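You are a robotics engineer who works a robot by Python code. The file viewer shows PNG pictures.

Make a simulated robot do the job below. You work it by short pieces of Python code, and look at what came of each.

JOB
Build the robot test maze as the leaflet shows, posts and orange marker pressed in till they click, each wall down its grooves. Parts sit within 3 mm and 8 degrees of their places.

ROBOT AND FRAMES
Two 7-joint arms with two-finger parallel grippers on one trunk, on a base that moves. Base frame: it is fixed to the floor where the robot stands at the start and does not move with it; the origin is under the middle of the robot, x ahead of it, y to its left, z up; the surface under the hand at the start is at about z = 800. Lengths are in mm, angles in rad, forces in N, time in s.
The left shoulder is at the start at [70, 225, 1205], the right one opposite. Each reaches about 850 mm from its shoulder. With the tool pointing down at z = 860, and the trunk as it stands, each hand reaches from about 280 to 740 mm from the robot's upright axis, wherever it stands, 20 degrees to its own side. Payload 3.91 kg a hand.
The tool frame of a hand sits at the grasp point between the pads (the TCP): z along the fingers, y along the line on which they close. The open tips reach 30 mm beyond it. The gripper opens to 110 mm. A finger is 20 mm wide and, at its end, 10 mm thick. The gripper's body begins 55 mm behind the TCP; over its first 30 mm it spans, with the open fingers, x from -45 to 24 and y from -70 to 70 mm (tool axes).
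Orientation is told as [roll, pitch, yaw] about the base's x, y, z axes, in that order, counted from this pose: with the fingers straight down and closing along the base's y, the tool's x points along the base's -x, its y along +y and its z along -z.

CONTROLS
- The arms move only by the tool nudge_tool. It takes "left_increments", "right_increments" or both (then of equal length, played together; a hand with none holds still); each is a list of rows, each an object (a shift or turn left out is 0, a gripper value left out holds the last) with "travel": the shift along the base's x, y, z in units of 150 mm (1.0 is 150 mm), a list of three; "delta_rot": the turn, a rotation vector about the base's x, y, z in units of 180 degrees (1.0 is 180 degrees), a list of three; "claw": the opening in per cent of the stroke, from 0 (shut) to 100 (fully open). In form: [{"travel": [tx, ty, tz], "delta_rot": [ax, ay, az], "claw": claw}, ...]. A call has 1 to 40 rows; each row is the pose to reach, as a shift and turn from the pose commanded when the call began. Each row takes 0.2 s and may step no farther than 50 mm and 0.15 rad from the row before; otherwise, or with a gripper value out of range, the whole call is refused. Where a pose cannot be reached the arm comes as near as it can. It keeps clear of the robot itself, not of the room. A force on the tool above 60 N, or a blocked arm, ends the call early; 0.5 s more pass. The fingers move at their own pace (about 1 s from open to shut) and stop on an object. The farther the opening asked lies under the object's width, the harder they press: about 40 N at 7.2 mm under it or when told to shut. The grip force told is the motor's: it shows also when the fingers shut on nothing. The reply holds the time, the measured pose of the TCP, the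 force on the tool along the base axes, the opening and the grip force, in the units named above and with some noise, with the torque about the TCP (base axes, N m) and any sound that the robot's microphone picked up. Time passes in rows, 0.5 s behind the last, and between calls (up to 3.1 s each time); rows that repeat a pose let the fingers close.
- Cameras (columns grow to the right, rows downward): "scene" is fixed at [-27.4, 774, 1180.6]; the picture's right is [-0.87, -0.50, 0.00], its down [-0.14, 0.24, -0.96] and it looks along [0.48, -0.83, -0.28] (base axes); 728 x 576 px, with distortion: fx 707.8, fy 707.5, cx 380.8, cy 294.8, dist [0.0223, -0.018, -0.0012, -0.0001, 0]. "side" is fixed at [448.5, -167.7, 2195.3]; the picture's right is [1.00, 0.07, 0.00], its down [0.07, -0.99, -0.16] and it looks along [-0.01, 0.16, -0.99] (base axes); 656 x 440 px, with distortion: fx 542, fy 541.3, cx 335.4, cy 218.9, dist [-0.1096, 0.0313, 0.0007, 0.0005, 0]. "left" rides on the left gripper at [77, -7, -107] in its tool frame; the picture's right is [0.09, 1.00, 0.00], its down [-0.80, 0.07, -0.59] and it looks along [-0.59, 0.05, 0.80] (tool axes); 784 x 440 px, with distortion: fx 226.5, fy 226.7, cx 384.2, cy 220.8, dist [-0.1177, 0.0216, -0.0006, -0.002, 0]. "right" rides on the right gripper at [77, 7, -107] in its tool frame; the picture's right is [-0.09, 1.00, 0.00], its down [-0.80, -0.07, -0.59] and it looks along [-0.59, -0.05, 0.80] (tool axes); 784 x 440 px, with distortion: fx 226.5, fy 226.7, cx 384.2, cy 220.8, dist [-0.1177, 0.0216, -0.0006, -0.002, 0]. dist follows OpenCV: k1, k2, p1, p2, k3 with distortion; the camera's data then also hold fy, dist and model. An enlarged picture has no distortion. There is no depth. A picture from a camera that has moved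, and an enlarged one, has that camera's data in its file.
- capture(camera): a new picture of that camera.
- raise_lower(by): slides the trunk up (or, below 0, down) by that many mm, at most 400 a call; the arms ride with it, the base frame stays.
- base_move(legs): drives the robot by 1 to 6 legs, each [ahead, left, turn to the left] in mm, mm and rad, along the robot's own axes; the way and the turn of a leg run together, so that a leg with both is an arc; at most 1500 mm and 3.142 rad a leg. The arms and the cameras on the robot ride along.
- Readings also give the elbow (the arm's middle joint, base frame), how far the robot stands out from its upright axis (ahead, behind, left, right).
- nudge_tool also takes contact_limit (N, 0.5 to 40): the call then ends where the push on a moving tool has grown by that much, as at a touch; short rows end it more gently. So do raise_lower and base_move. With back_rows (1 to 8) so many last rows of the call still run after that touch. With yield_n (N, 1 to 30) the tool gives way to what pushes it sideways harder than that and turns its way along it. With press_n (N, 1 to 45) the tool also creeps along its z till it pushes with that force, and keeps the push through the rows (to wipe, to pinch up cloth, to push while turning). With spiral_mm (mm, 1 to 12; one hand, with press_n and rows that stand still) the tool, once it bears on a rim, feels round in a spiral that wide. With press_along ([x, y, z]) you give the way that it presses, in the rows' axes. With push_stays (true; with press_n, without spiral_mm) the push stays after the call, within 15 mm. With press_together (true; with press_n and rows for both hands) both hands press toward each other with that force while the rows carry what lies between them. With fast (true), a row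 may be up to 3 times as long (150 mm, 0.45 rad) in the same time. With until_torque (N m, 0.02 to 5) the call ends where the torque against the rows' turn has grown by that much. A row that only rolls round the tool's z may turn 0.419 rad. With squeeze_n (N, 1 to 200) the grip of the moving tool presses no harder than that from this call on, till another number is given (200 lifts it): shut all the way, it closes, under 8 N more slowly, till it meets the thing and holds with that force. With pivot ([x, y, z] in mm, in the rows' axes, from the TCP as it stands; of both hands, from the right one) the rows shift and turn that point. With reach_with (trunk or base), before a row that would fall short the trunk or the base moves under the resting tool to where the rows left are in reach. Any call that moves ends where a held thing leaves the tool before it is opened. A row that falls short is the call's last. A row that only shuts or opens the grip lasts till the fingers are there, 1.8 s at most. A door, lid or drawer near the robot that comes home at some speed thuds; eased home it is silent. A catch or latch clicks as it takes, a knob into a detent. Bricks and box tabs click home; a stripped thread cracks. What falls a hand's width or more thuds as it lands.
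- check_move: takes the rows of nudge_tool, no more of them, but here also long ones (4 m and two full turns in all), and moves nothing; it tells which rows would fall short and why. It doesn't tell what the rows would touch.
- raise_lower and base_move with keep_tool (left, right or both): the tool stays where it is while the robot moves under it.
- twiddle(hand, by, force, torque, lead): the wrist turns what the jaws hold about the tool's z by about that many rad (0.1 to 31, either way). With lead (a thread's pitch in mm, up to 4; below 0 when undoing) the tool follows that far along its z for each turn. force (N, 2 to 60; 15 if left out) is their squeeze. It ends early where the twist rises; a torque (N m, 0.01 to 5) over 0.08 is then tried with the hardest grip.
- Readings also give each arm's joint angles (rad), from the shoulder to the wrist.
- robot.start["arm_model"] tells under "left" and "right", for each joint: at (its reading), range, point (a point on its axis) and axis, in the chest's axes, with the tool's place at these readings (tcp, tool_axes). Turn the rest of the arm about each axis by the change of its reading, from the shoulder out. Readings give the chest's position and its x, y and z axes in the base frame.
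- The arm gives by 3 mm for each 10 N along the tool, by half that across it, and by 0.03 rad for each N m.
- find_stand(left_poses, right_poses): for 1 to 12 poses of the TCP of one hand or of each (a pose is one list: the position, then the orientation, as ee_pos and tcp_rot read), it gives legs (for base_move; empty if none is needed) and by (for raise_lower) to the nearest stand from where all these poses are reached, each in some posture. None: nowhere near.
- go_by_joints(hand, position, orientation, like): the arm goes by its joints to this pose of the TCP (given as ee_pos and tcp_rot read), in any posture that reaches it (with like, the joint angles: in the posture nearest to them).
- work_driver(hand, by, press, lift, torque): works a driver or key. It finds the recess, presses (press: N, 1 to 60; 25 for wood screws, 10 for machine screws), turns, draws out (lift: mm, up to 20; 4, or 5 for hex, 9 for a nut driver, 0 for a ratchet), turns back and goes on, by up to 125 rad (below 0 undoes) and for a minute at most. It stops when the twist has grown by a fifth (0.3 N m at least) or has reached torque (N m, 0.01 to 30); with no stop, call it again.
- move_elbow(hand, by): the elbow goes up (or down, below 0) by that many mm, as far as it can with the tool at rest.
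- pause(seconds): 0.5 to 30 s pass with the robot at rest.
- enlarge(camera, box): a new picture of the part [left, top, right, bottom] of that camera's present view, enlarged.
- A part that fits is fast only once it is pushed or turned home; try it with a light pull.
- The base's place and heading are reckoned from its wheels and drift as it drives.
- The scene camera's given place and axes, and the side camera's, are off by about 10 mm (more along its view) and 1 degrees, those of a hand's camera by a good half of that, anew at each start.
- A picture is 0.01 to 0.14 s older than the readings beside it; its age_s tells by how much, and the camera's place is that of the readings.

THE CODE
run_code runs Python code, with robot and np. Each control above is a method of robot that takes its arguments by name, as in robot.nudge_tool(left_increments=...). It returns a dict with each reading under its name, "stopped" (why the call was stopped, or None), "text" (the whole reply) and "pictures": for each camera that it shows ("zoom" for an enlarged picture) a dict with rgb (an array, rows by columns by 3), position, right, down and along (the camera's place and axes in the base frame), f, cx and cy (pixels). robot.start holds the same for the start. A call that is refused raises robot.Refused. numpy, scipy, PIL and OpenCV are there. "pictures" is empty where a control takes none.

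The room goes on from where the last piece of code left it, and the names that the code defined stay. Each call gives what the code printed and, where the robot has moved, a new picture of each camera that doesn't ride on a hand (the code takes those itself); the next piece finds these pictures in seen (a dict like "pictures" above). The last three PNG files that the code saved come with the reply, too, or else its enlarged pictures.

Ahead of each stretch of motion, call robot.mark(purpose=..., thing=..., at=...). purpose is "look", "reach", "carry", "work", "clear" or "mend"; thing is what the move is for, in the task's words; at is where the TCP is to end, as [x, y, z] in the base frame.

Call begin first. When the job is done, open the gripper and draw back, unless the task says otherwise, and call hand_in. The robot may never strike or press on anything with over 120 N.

Request:
begin()

```text
The code runs in /workdir/runs/start0.
time_s: 0.0
left_ee_pos: [497.5, 239.9, 1088.6]
left_tcp_rot: [0.0, -0.002, -0.001]
left_wrist_force: [-0.9, -0.5, 0.5]
left_wrist_torque: [-0.02, 0.0, 0.0]
left_opening: 110.1
left_gripper_force: 0.0
left_joint angles: [2.325, 0.705, -2.15, 1.693, -1.463, 0.538, 2.423]
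left_elbow: [250.2, 408.4, 1360.5]
right_ee_pos: [404.4, -180.0, 1080.7]
right_tcp_rot: [0.0, 0.003, 0.001]
right_wrist_force: [-0.2, 0.3, -1.0]
right_wrist_torque: [0.01, 0.02, 0.01]
right_opening: 110.0
right_gripper_force: 0.0
right_joint angles: [2.327, 0.787, -1.963, 2.093, -1.463, 0.527, 2.801]
right_elbow: [237.8, -425.8, 1354.4]
trunk travel left (down, up): [-700.0, 240.0]
robot x, y, heading: [1.4, -0.5, -0.001]
stands out: [550.0, 265.0, 487.0, 498.0]
chest position: [3.8, -0.4, 1205.1]
chest axes: [[1.0, 0.0, -0.0039], [0.0, 1.0, -0.0001], [0.0039, 0.0001, 1.0]]
at 0 s; pictures: scene, side
```

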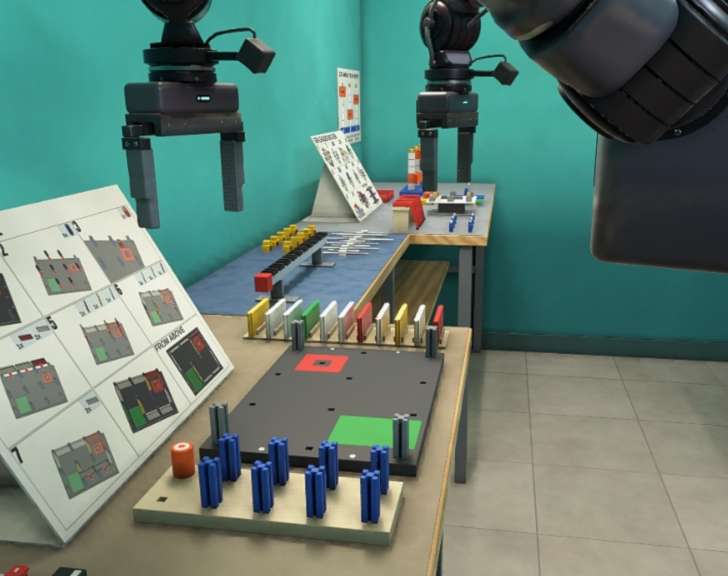

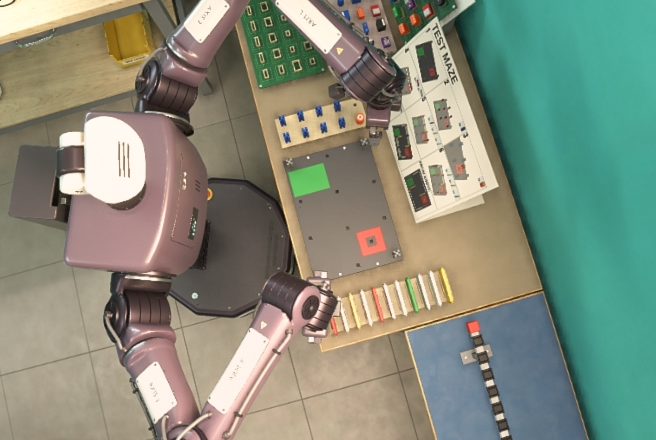

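```python
from PIL import Image
import cv2, os
print(os.getcwd())
def save(p,name,scale=1):
    im=Image.fromarray(p['rgb'])
    if scale!=1: im=im.resize((int(im.width*scale),int(im.height*scale)),Image.LANCZOS)
    im.save(name)
r=robot.enlarge(camera='side',box=[380,10,510,230])
print(r['text']); p=r['pictures']['zoom']; print({k:v for k,v in p.items() if k!='rgb'},p['rgb'].shape)
save(p,'a.png')
r=robot.enlarge(camera='scene',box=[0,175,245,550]);p=r['pictures']['zoom'];save(p,'b.png');print(p['rgb'].shape)
r=robot.capture(camera='left');p=r['pictures']['left'];save(p,'c.png');print({k:v for k,v in p.items() if k!='rgb'})
print(robot.start.keys())
print(robot.start['arm_model'])
```

```text
/workdir/runs/start0
1.96 times; it has an f, cx and cy of its own
{'position': array([ 448.5, -167.7, 2195.3]), 'right': array([0.9976, 0.0688, 0.    ]), 'down': array([ 0.068 , -0.9851, -0.1583]), 'along': array([-0.0109,  0.1579, -0.9874]), 'f': 1062.9, 'cx': 108.2, 'cy': 421.8, 'age_s': 0.023} (444, 656, 3)
(575, 728, 3)
{'position': array([ 419.4,  234.2, 1195.2]), 'right': array([-8.790e-02,  9.961e-01, -5.000e-04]), 'down': array([0.8005, 0.0709, 0.5951]), 'along': array([ 0.5928,  0.052 , -0.8036]), 'f': 226.5, 'cx': 384.2, 'cy': 220.8, 'fy': 226.7, 'dist': array([-0.1177,  0.0216, -0.0006, -0.002 ,  0.    ]), 'model': 'radial', 'age_s': 0.028}
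dict_keys(['stopped', 'text', 'time_s', 'left_ee_pos', 'left_tcp_rot', 'left_wrist_force', 'left_wrist_torque', 'left_opening', 'left_gripper_force', 'left_joint angles', 'left_elbow', 'right_ee_pos', 'right_tcp_rot', 'right_wrist_force', 'right_wrist_torque', 'right_opening', 'right_gripper_force', 'right_joint angles', 'right_elbow', 'trunk travel left (down, up)', 'robot x, y, heading', 'stands out', 'chest position', 'chest axes', 'pictures', 'arm_model'])
{'left': {'at': [2.32495, 0.70476, -2.1499, 1.69227, -1.46259, 0.53809, 2.42234], 'range': [[-1.15192, 2.96706], [-0.40143, 2.56563], [-2.56563, 2.56563], [0.03491, 2.51327], [-1.46608, 1.46608], [-2.00713, 2.00713], [-3.00197, 3.00197]], 'point': [[65.3, 154.9, 0.5], [65.3, 224.9, 0.5], [115.0, 283.2, 47.6], [246.6, 406.5, 157.1], [458.2, 215.0, 142.4], [487.6, 240.4, 78.2], [487.9, 240.4, 23.2]], 'axis': [[0.0, -1.0, -0.0001], [-0.6875, -0.0001, 0.7261], [-0.5531, -0.6478, -0.5238], [0.318, 0.4169, -0.8515], [-0.6423, -0.5658, -0.517], [-0.6589, 0.7522, -0.0046], [-0.0071, 0.0, 1.0]], 'slides': [False, False, False, False, False, False, False], 'tcp': [488.9, 240.4, -111.8], 'tool_axes': [[-1.0, -0.0001, -0.0071], [-0.0001, 1.0, 0.0], [0.0071, 0.0, -1.0]]}, 'right': {'at': [2.32705, 0.78662, -1.9628, 2.093, -1.46189, 0.52709, 2.80195], 'range': [[-1.15192, 2.96706], [-0.40143, 2.56563], [-2.56563, 2.56563], [0.03491, 2.51327], [-1.46608, 1.46608], [-2.00713, 2.00713], [-3.00197, 3.00197]], 'point': [[65.3, -155.1, 0.4], [65.3, -225.1, 0.4], [111.3, -288.9, 44.2], [233.6, -424.5, 149.9], [359.2, -168.4, 133.9], [395.2, -181.0, 69.3], [395.5, -181.0, 14.3]], 'axis': [[0.0, -1.0, -0.0001], [0.689, 0.0001, -0.7247], [0.5118, -0.708, 0.4865], [-0.4408, 0.2697, 0.8562], [0.8114, -0.2882, 0.5085], [0.3337, 0.9427, 0.0018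], [0.0066, -0.0004, -1.0]], 'slides': [False, False, False, False, False, False, False], 'tcp': [396.4, -181.1, -120.7], 'tool_axes': [[-1.0, 0.0006, -0.0066], [0.0006, 1.0, -0.0004], [0.0066, -0.0004, -1.0]]}}
at 0 s; pictures: a.png, b.png, c.png
```

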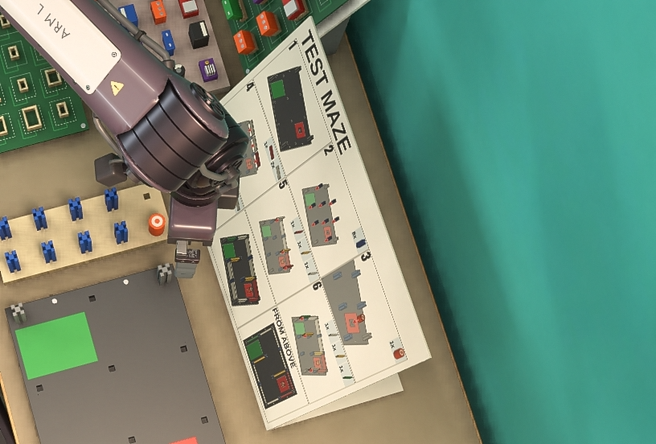

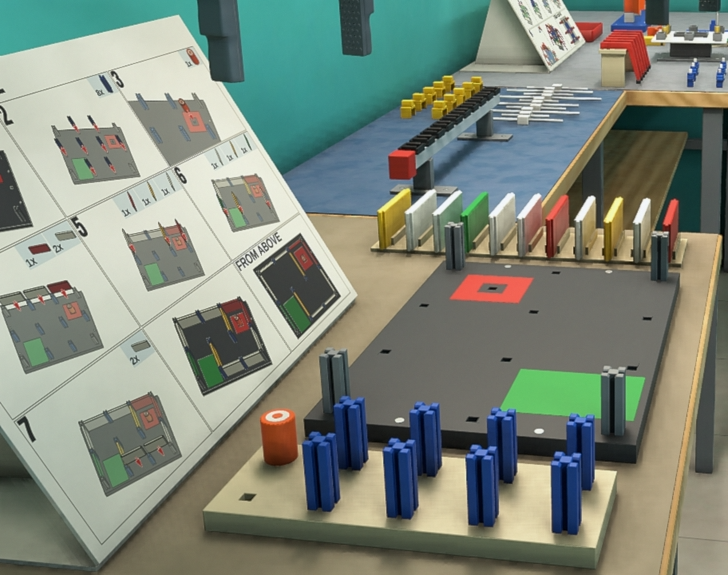

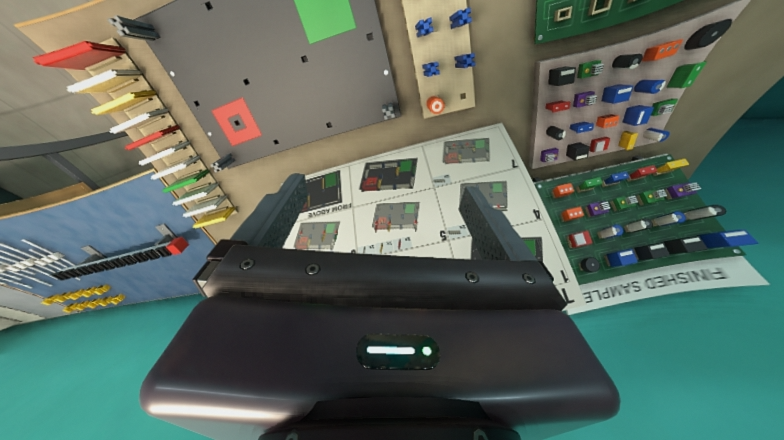

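```python
def zoom(cam,box,name=None,rot=0):
    r=robot.enlarge(camera=cam,box=[int(b) for b in box]);p=r['pictures']['zoom']
    if name:
        im=Image.fromarray(p['rgb'])
        if rot: im=im.rotate(rot,expand=True,resample=Image.BICUBIC)
        im.save(name)
    print(r['text'][:60],p['rgb'].shape)
    return p
p=zoom('scene',[0,200,122,296],'a.png')
p=zoom('scene',[60,200,182,296],'b.png')
p=zoom('scene',[110,325,235,421],'c.png')
```

```text
6.00 times; it has an f, cx and cy of its own (575, 728, 3)
6.00 times; it has an f, cx and cy of its own (575, 728, 3)
5.85 times; it has an f, cx and cy of its own (575, 728, 3)
at 0 s; pictures: a.png, b.png, c.png
```

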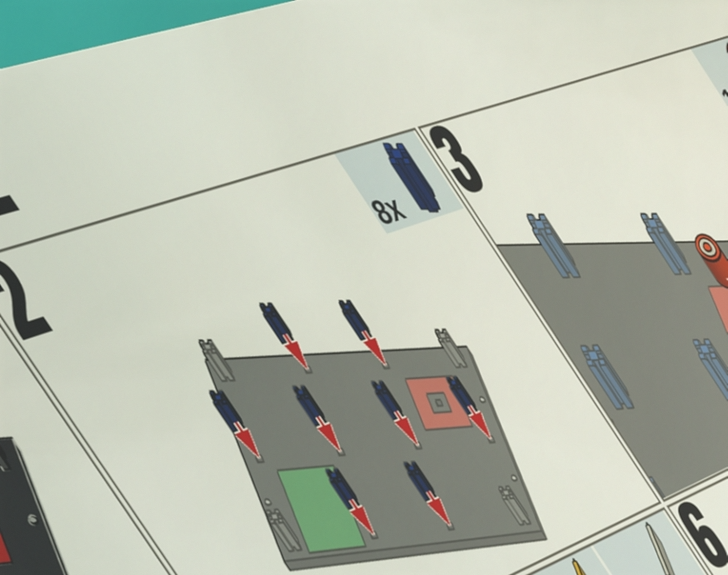

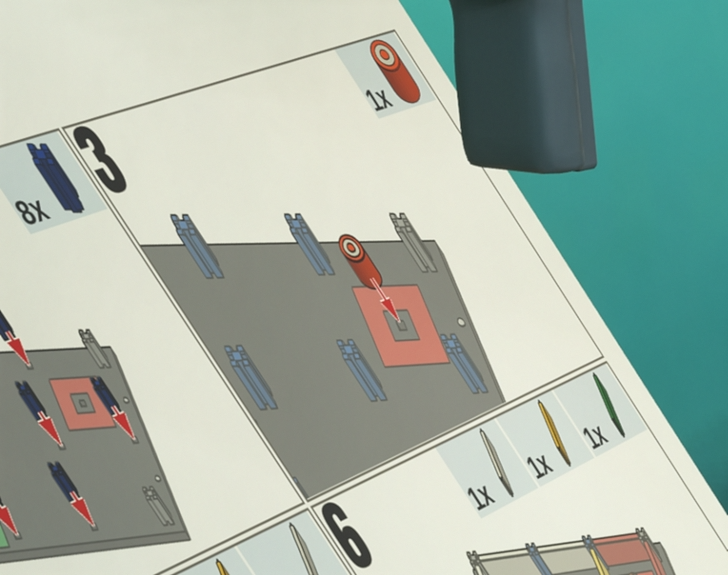

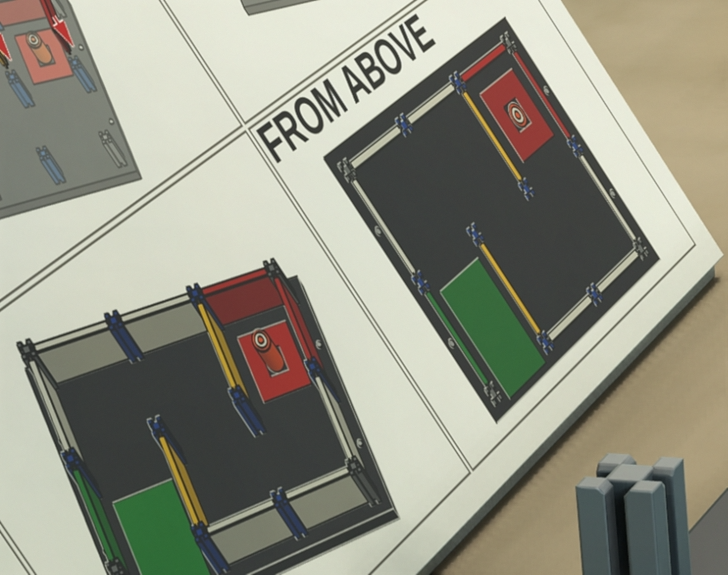

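```python
p=zoom('scene',[0,310,122,420],'a.png')
p=zoom('scene',[70,262,195,372],'b.png')
p=zoom('scene',[10,385,140,505],'c.png')
```

```text
5.24 times; it has an f, cx and cy of its own (575, 728, 3)
5.23 times; it has an f, cx and cy of its own (575, 728, 3)
4.80 times; it has an f, cx and cy of its own (575, 728, 3)
at 0 s; pictures: a.png, b.png, c.png
```

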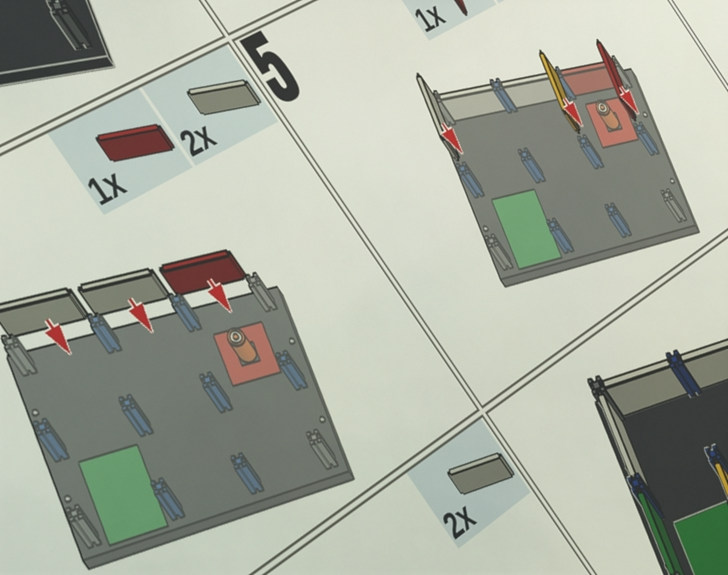

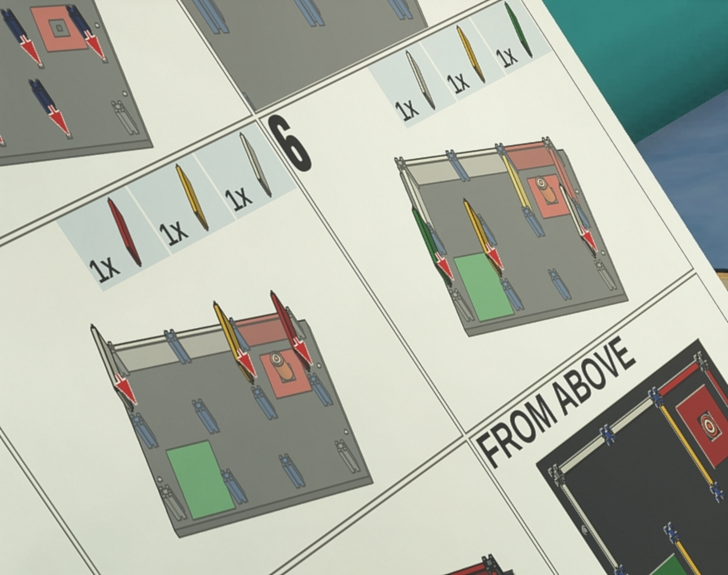

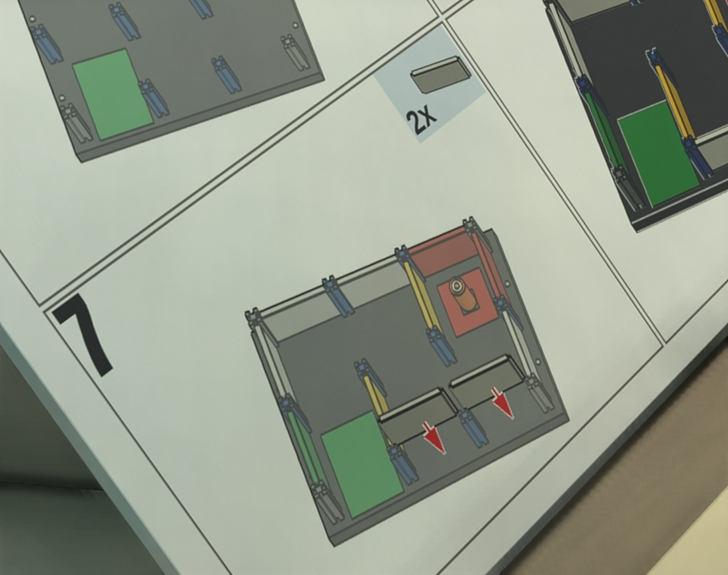

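```python
p=zoom('side',[385,20,465,95],'a.png',rot=90+15)
p=zoom('scene',[130,400,290,540],'b.png')
p=zoom('scene',[235,280,355,375],'c.png')
```

```text
5.65 times; it has an f, cx and cy of its own (444, 656, 3)
4.11 times; it has an f, cx and cy of its own (575, 728, 3)
6.04 times; it has an f, cx and cy of its own (575, 728, 3)
at 0 s; pictures: a.png, b.png, c.png
```

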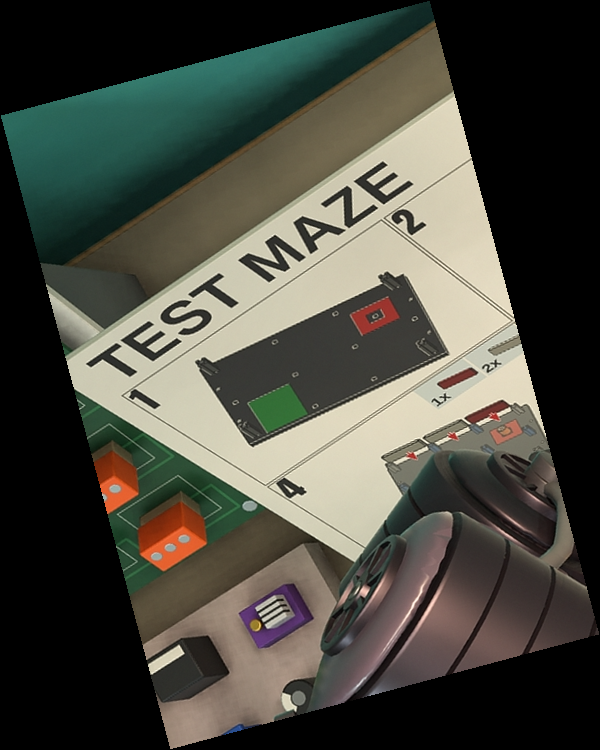

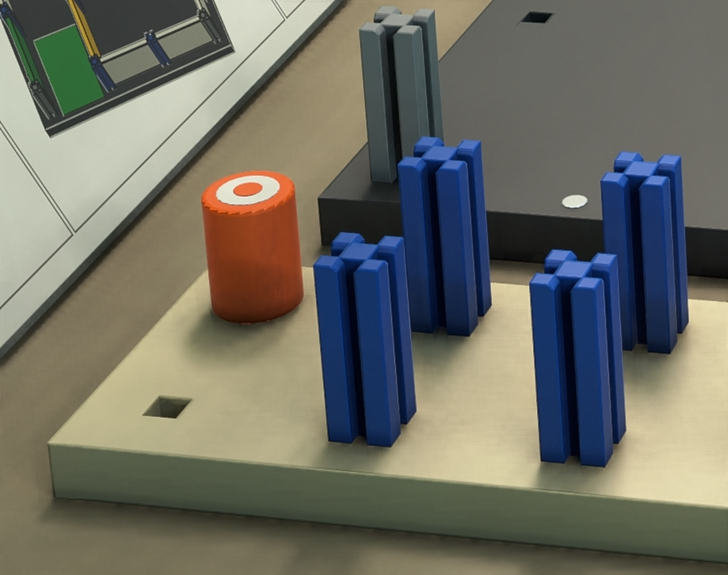

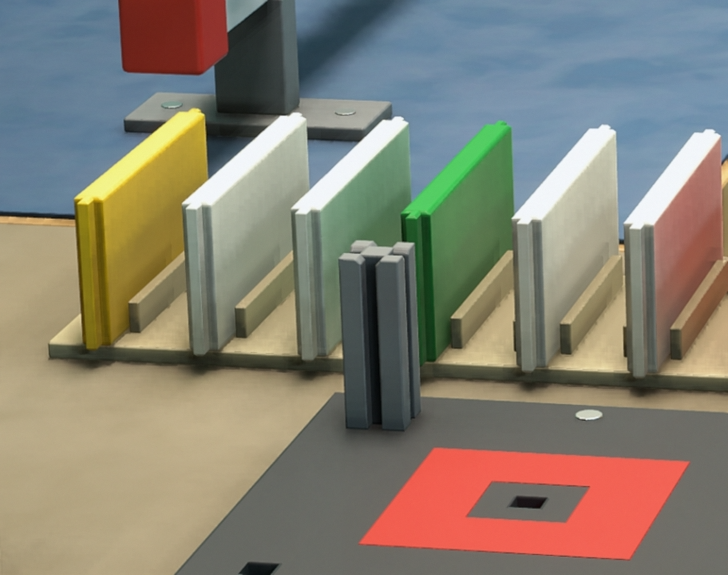

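```python
p=zoom('side',[270,90,380,165],'a.png')
p=zoom('side',[275,135,415,285],'b.png')
p=zoom('side',[320,255,460,345],'c.png')
```

```text
5.83 times; it has an f, cx and cy of its own (444, 656, 3)
2.94 times; it has an f, cx and cy of its own (444, 656, 3)
4.64 times; it has an f, cx and cy of its own (444, 656, 3)
at 0 s; pictures: a.png, b.png, c.png
```

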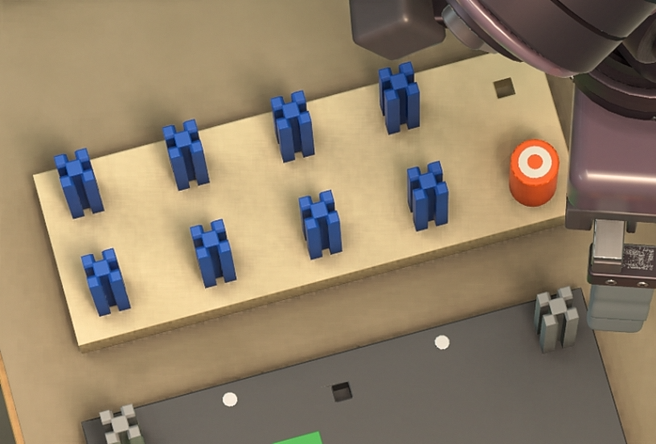

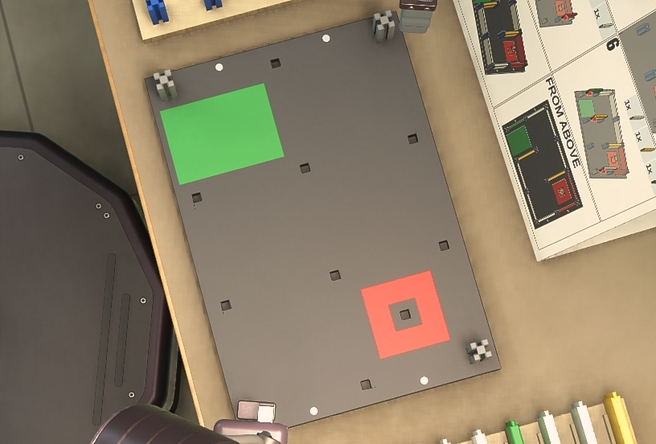

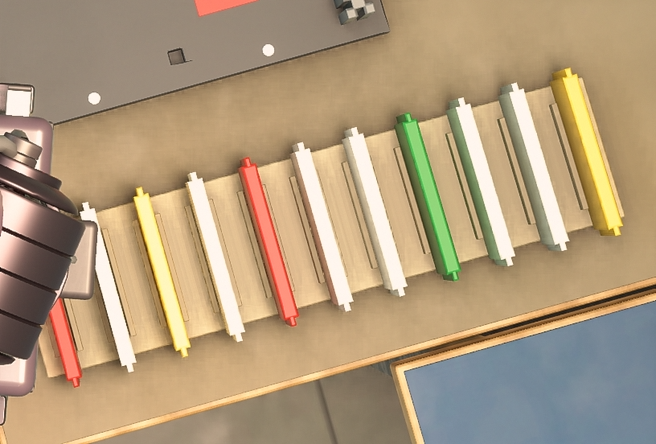

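```python
r=robot.capture(camera='right');p=r['pictures']['right'];save(p,'a.png',1.5);print({k:v for k,v in p.items() if k!='rgb'})
R0=p
r=robot.capture(camera='left');L0=r['pictures']['left']
p=zoom('left',[130,0,410,175],'b.png')
print({k:v for k,v in p.items() if k!='rgb'})
print({k:v for k,v in robot.start['pictures']['scene'].items() if k!='rgb'})
print({k:v for k,v in robot.start['pictures']['side'].items() if k!='rgb'})
```

```text
{'position': array([ 328.5, -172.9, 1187.8]), 'right': array([ 0.0889,  0.9961, -0.0011]), 'down': array([ 0.8011, -0.0708,  0.5943]), 'along': array([ 0.5919, -0.0537, -0.8042]), 'f': 226.5, 'cx': 384.2, 'cy': 220.8, 'fy': 226.7, 'dist': array([-0.1177,  0.0216, -0.0006, -0.002 ,  0.    ]), 'model': 'radial', 'age_s': 0.039}
2.08 times; it has an f, cx and cy of its own (443, 784, 3)
{'position': array([ 419.4,  234.2, 1195.2]), 'right': array([-8.790e-02,  9.961e-01, -5.000e-04]), 'down': array([0.8005, 0.0709, 0.5951]), 'along': array([ 0.5928,  0.052 , -0.8036]), 'f': 470.6, 'cx': 670.6, 'cy': 538.9, 'age_s': 0.028}
{'position': array([ -27.4,  774. , 1180.6]), 'right': array([-0.8671, -0.4982,  0.    ]), 'down': array([-0.1375,  0.2393, -0.9612]), 'along': array([ 0.4788, -0.8334, -0.276 ]), 'f': 707.8, 'cx': 380.8, 'cy': 294.8, 'fy': 707.5, 'dist': array([ 0.0223, -0.018 , -0.0012, -0.0001,  0.    ]), 'model': 'radial', 'age_s': 0.042}
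{'position': array([ 448.5, -167.7, 2195.3]), 'right': array([0.9976, 0.0688, 0.    ]), 'down': array([ 0.068 , -0.9851, -0.1583]), 'along': array([-0.0109,  0.1579, -0.9874]), 'f': 542.0, 'cx': 335.4, 'cy': 218.9, 'fy': 541.3, 'dist': array([-0.1096,  0.0313,  0.0007,  0.0005,  0.    ]), 'model': 'radial', 'age_s': 0.023}
at 0 s; pictures: a.png, b.png
```

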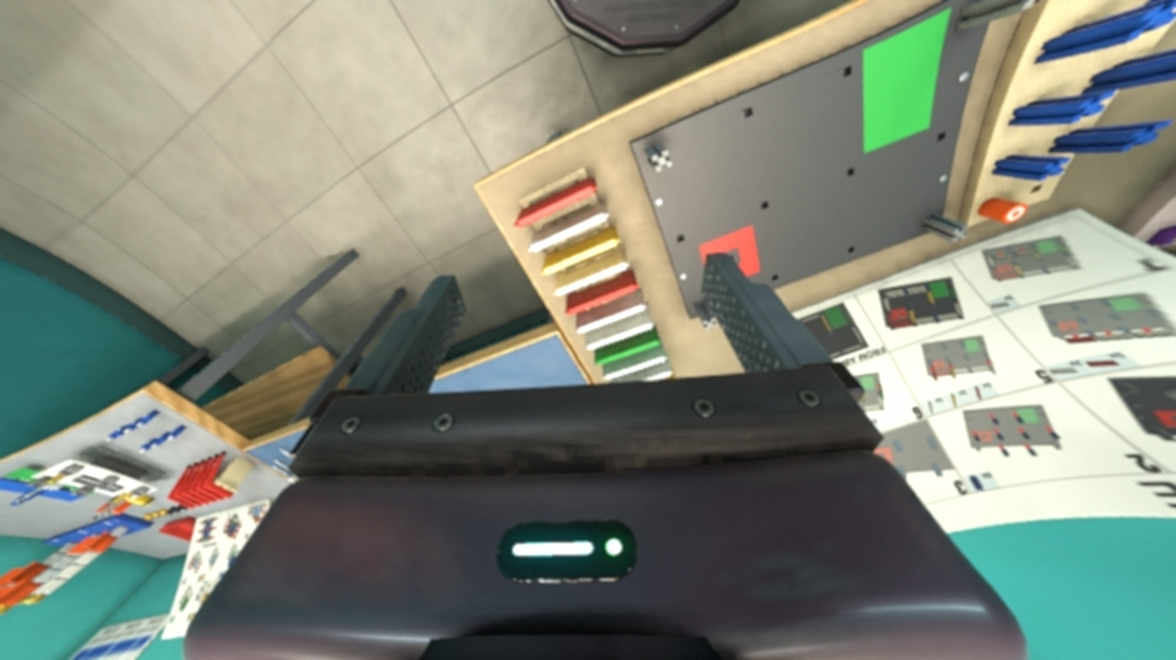

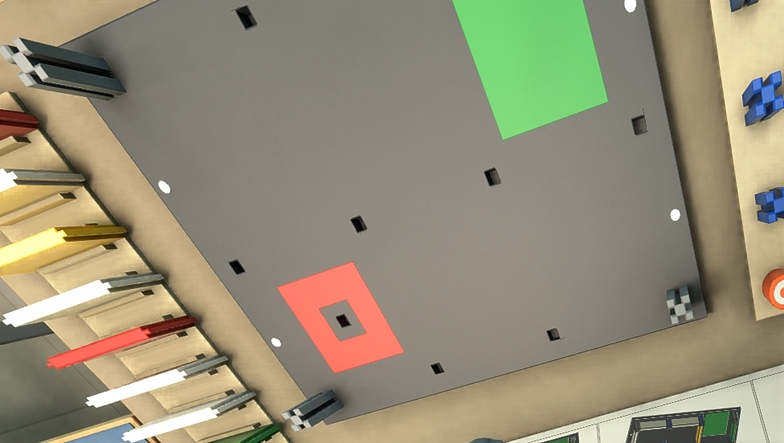

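```python
from scipy.spatial.transform import Rotation as Rot
from scipy.optimize import least_squares
np.set_printoptions(precision=2,suppress=True,linewidth=160)
def camR(p): 
    M=np.array([p['right'],p['down'],p['along']],float).T
    u,s,vt=np.linalg.svd(M); return u@vt
def ray(p,uv):
    uv=np.atleast_2d(np.array(uv,float))
    K=np.array([[p['f'],0,p['cx']],[0,p.get('fy',p['f']),p['cy']],[0,0,1]])
    d=p.get('dist',None)
    if d is not None:
        n=cv2.undistortPointsIter(uv.reshape(-1,1,2),K,np.array(d),None,None,(3,100,1e-10)).reshape(-1,2)
    else: n=(uv-[p['cx'],p['cy']])/p['f']
    return np.c_[n,np.ones(len(n))]
def onz(p,uv,z):
    d=ray(p,uv)@camR(p).T; o=np.array(p['position'])
    return o+d*((z-o[2])/d[:,2])[:,None]
def proj(p,X):
    X=np.atleast_2d(X); c=(X-p['position'])@camR(p); n=c[:,:2]/c[:,2:]
    d=p.get('dist',None)
    if d is not None:
        r2=(n**2).sum(1);x,y=n.T;k=1+d[0]*r2+d[1]*r2**2+d[4]*r2**3
        n=np.c_[x*k+2*d[2]*x*y+d[3]*(r2+2*x*x),y*k+d[2]*(r2+2*y*y)+2*d[3]*x*y]
    return n*[p['f'],p.get('fy',p['f'])]+[p['cx'],p['cy']]
def tri(obs):
    A=np.zeros((3,3));b=np.zeros(3)
    for p,uv in obs:
        d=(ray(p,uv)@camR(p).T)[0];d/=np.linalg.norm(d);M=np.eye(3)-np.outer(d,d);A+=M;b+=M@p['position']
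    return np.linalg.solve(A,b)
Sb=zoom('side',[275,135,415,285]); Lb=zoom('left',[130,0,410,175]); Cb=zoom('scene',[195,320,450,480],'a.png'); Rb=zoom('right',[410,0,690,225],'b.png')
hs={'01':((276,63),(640,125)),'11':((305,168),(492,177)),'21':((335,275),(359,224)),'31':((366,384),(237,267)),'12':((412,139),(553,334)),'22':((444,245),(437,368)),'20':((225,305),(246,17)),'m':((405,314),(344,320))}
for k,(a,b) in hs.items(): print(k,tri([(Sb,a),(Lb,b)]),onz(Sb,a,815),onz(Lb,b,815))
```

```text
2.94 times; it has an f, cx and cy of its own (444, 656, 3)
2.08 times; it has an f, cx and cy of its own (443, 784, 3)
2.86 times; it has an f, cx and cy of its own (575, 728, 3)
1.67 times; it has an f, cx and cy of its own (443, 784, 3)
01 [396.25 213.29 838.06] [[400.67 218.95 815.  ]] [[389.17 212.66 815.  ]]
11 [427.85 122.75 825.25] [[433.08 125.13 815.  ]] [[422.59 119.45 815.  ]]
21 [460.59  30.2  820.03] [[465.8   31.57 815.  ]] [[455.91  26.92 815.  ]]
31 [493.73 -62.8  818.7 ] [[498.79 -61.66 815.  ]] [[489.44 -66.37 815.  ]]
12 [520.29 155.06 815.74] [[525.97 157.86 815.  ]] [[514.67 152.68 815.  ]]
22 [553.76  62.05 816.23] [[559.49  64.69 815.  ]] [[548.34  59.58 815.  ]]
20 [368.36  -1.81 822.51] [[371.8   -1.41 815.  ]] [[363.37  -6.27 815.  ]]
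m [523.45  -0.21 816.79] [[528.9    1.51 815.  ]] [[518.48  -2.46 815.  ]]
at 0 s; pictures: a.png, b.png
```

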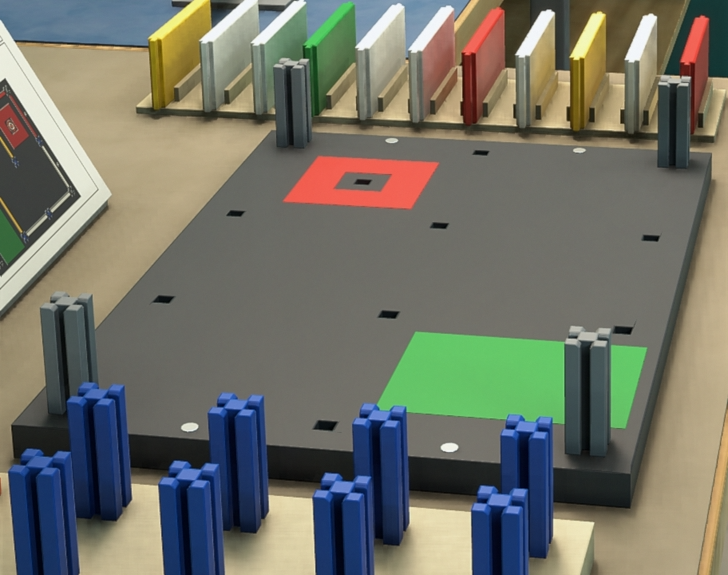

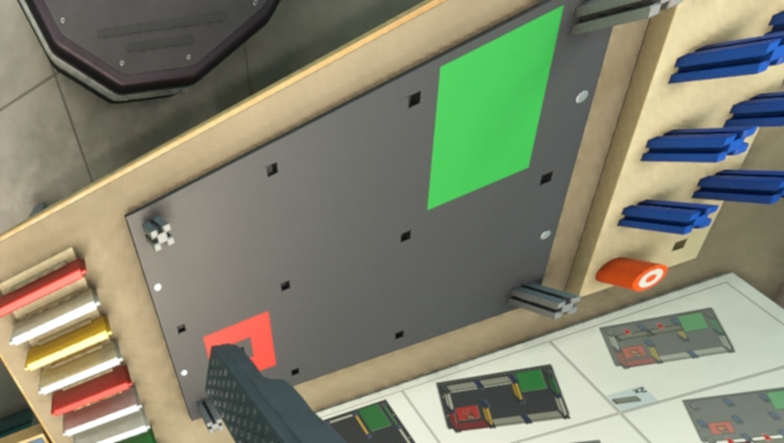

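```python
FL1=zoom('left',[210,160,340,260],'a.png')
FL2=zoom('left',[430,165,560,265],'b.png')
FC=zoom('scene',[110,100,270,240],'c.png')
```

```text
4.12 times; it has an f, cx and cy of its own (443, 784, 3)
4.08 times; it has an f, cx and cy of its own (443, 784, 3)
4.11 times; it has an f, cx and cy of its own (575, 728, 3)
at 0 s; pictures: a.png, b.png, c.png
```

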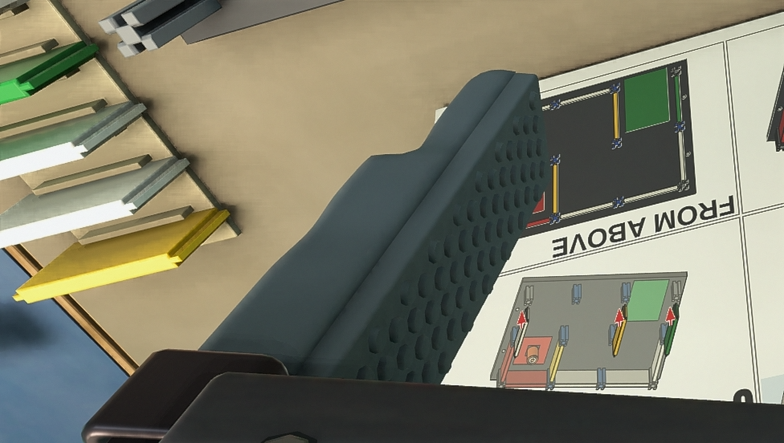

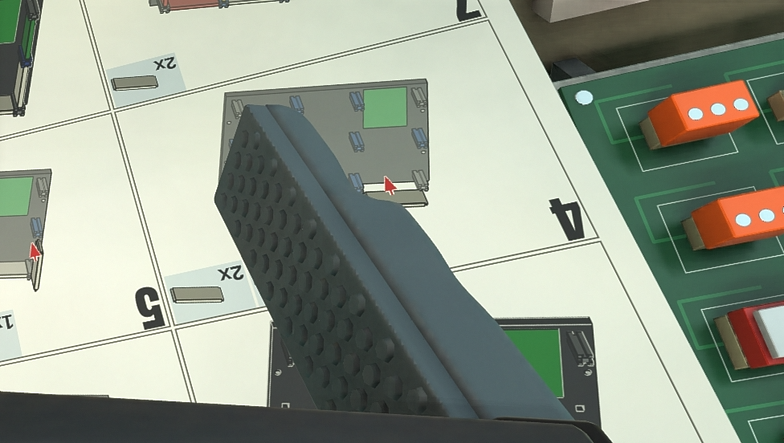

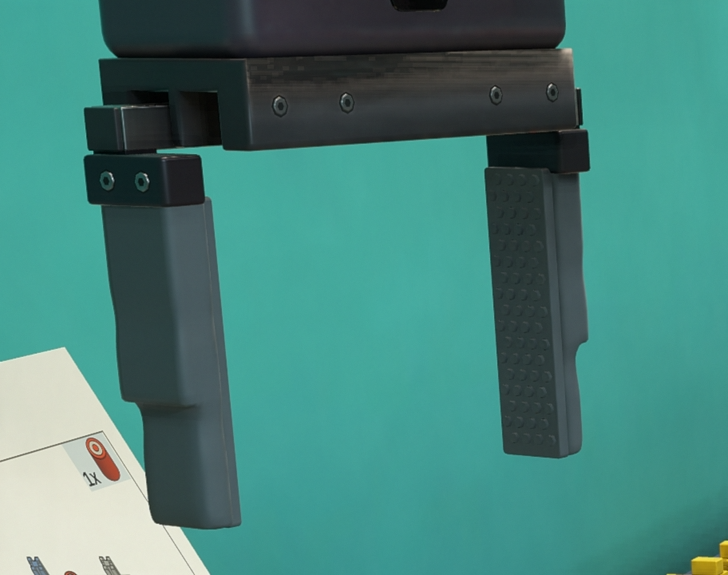

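```python
D0=np.diag([-1.,1,-1])
def toolR(rpy): return Rot.from_euler('xyz',rpy).as_matrix()@D0
st=robot.start
for h,p in (('left',L0),('right',R0)):
    Rt=toolR(st[h+'_tcp_rot']);print(h,Rt.T@(p['position']-np.array(st[h+'_ee_pos'])));print(np.round(Rt.T@camR(p),4).tolist())
rs=[robot.capture(camera='left') for i in range(3)]
for r in rs: print(r['pictures']['left']['position'],r['pictures']['left']['along'].tolist(),[k for k in r.keys()])
def draw(p,pts=None,lines=None,name='a.png',scale=1,col=(255,0,255),pf=None):
    pf=pf or proj
    im=cv2.resize(p['rgb'],None,fx=scale,fy=scale,interpolation=cv2.INTER_CUBIC).copy()
    f=lambda X:[tuple(int(round(v*16)) for v in ((q+.5)*scale-.5)) for q in pf(p,X)]
    if pts is not None:
        for q in f(np.array(pts)): cv2.circle(im,q,24,col,-1,cv2.LINE_AA,4)
    for l in lines or []:
        qs=f(np.array(l))
        for a,b in zip(qs[:-1],qs[1:]): cv2.line(im,a,b,col,1,cv2.LINE_AA,4)
    if name: Image.fromarray(im).save(name)
    return im
def padlines(pos,rpy,op):
    Rt=toolR(rpy);o=[]
    for s in(-1,1): o.append([pos+Rt@np.array([x,s*op/2,z]) for x,z in((10,-40),(10,30),(-10,30),(-10,-40))])
    return o
pl=padlines(np.array(st['left_ee_pos']),st['left_tcp_rot'],110)
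draw(FL1,lines=pl,name='a.png');draw(FL2,lines=pl,name='b.png');draw(FC,lines=pl,name='c.png')
```

```text
left [  77.88   -5.78 -106.76]
[[0.0889, -0.8016, -0.5912], [0.996, 0.0717, 0.0525], [0.0003, -0.5935, 0.8048]]
right [  76.21    7.18 -106.87]
[[-0.0899, -0.7992, -0.5943], [0.996, -0.0716, -0.0543], [0.0008, -0.5967, 0.8024]]
[ 419.4  234.2 1195.2] [0.5928, 0.052, -0.8036] ['stopped', 'text', 'taken', 'pictures']
[ 419.4  234.2 1195.2] [0.5928, 0.052, -0.8036] ['stopped', 'text', 'taken', 'pictures']
[ 419.4  234.2 1195.2] [0.5928, 0.052, -0.8036] ['stopped', 'text', 'taken', 'pictures']
at 0 s; pictures: a.png, b.png, c.png
```

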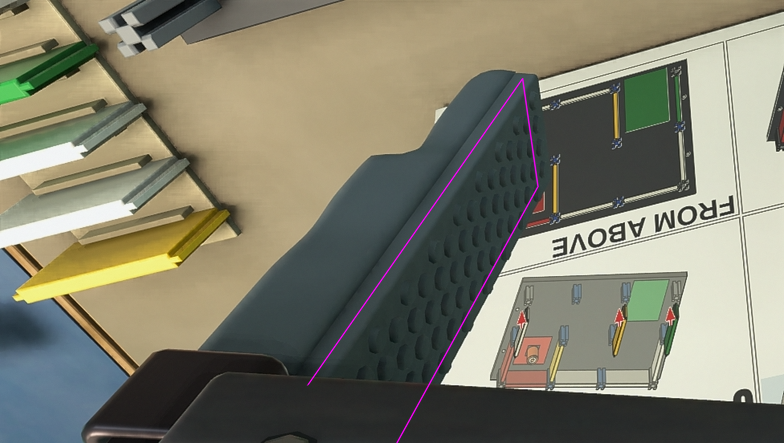

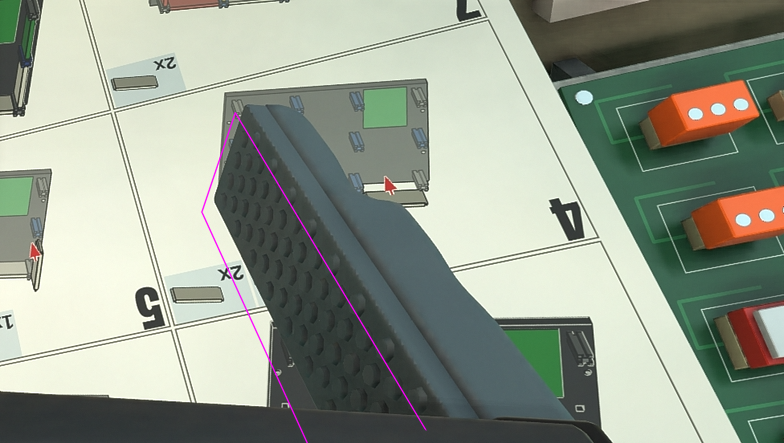

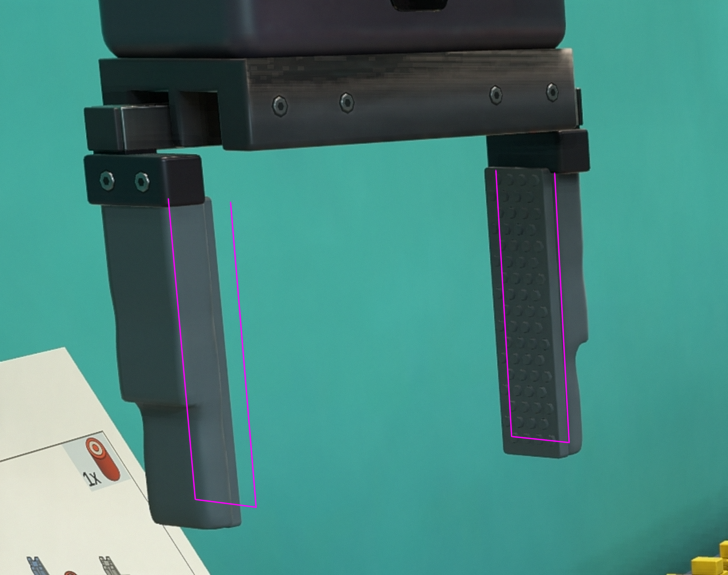

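```python
FR1=zoom('right',[215,170,335,270],'a.png');FR2=zoom('right',[440,155,570,265],'b.png');FC2=zoom('scene',[395,110,495,200],'c.png')
pr=padlines(np.array(st['right_ee_pos']),st['right_tcp_rot'],110)
draw(FR1,lines=pr,name='a.png');draw(FR2,lines=pr,name='b.png');draw(FC2,lines=pr,name='c.png')
```

```text
4.13 times; it has an f, cx and cy of its own (443, 784, 3)
3.66 times; it has an f, cx and cy of its own (443, 784, 3)
6.40 times; it has an f, cx and cy of its own (575, 728, 3)
at 0 s; pictures: a.png, b.png, c.png
```

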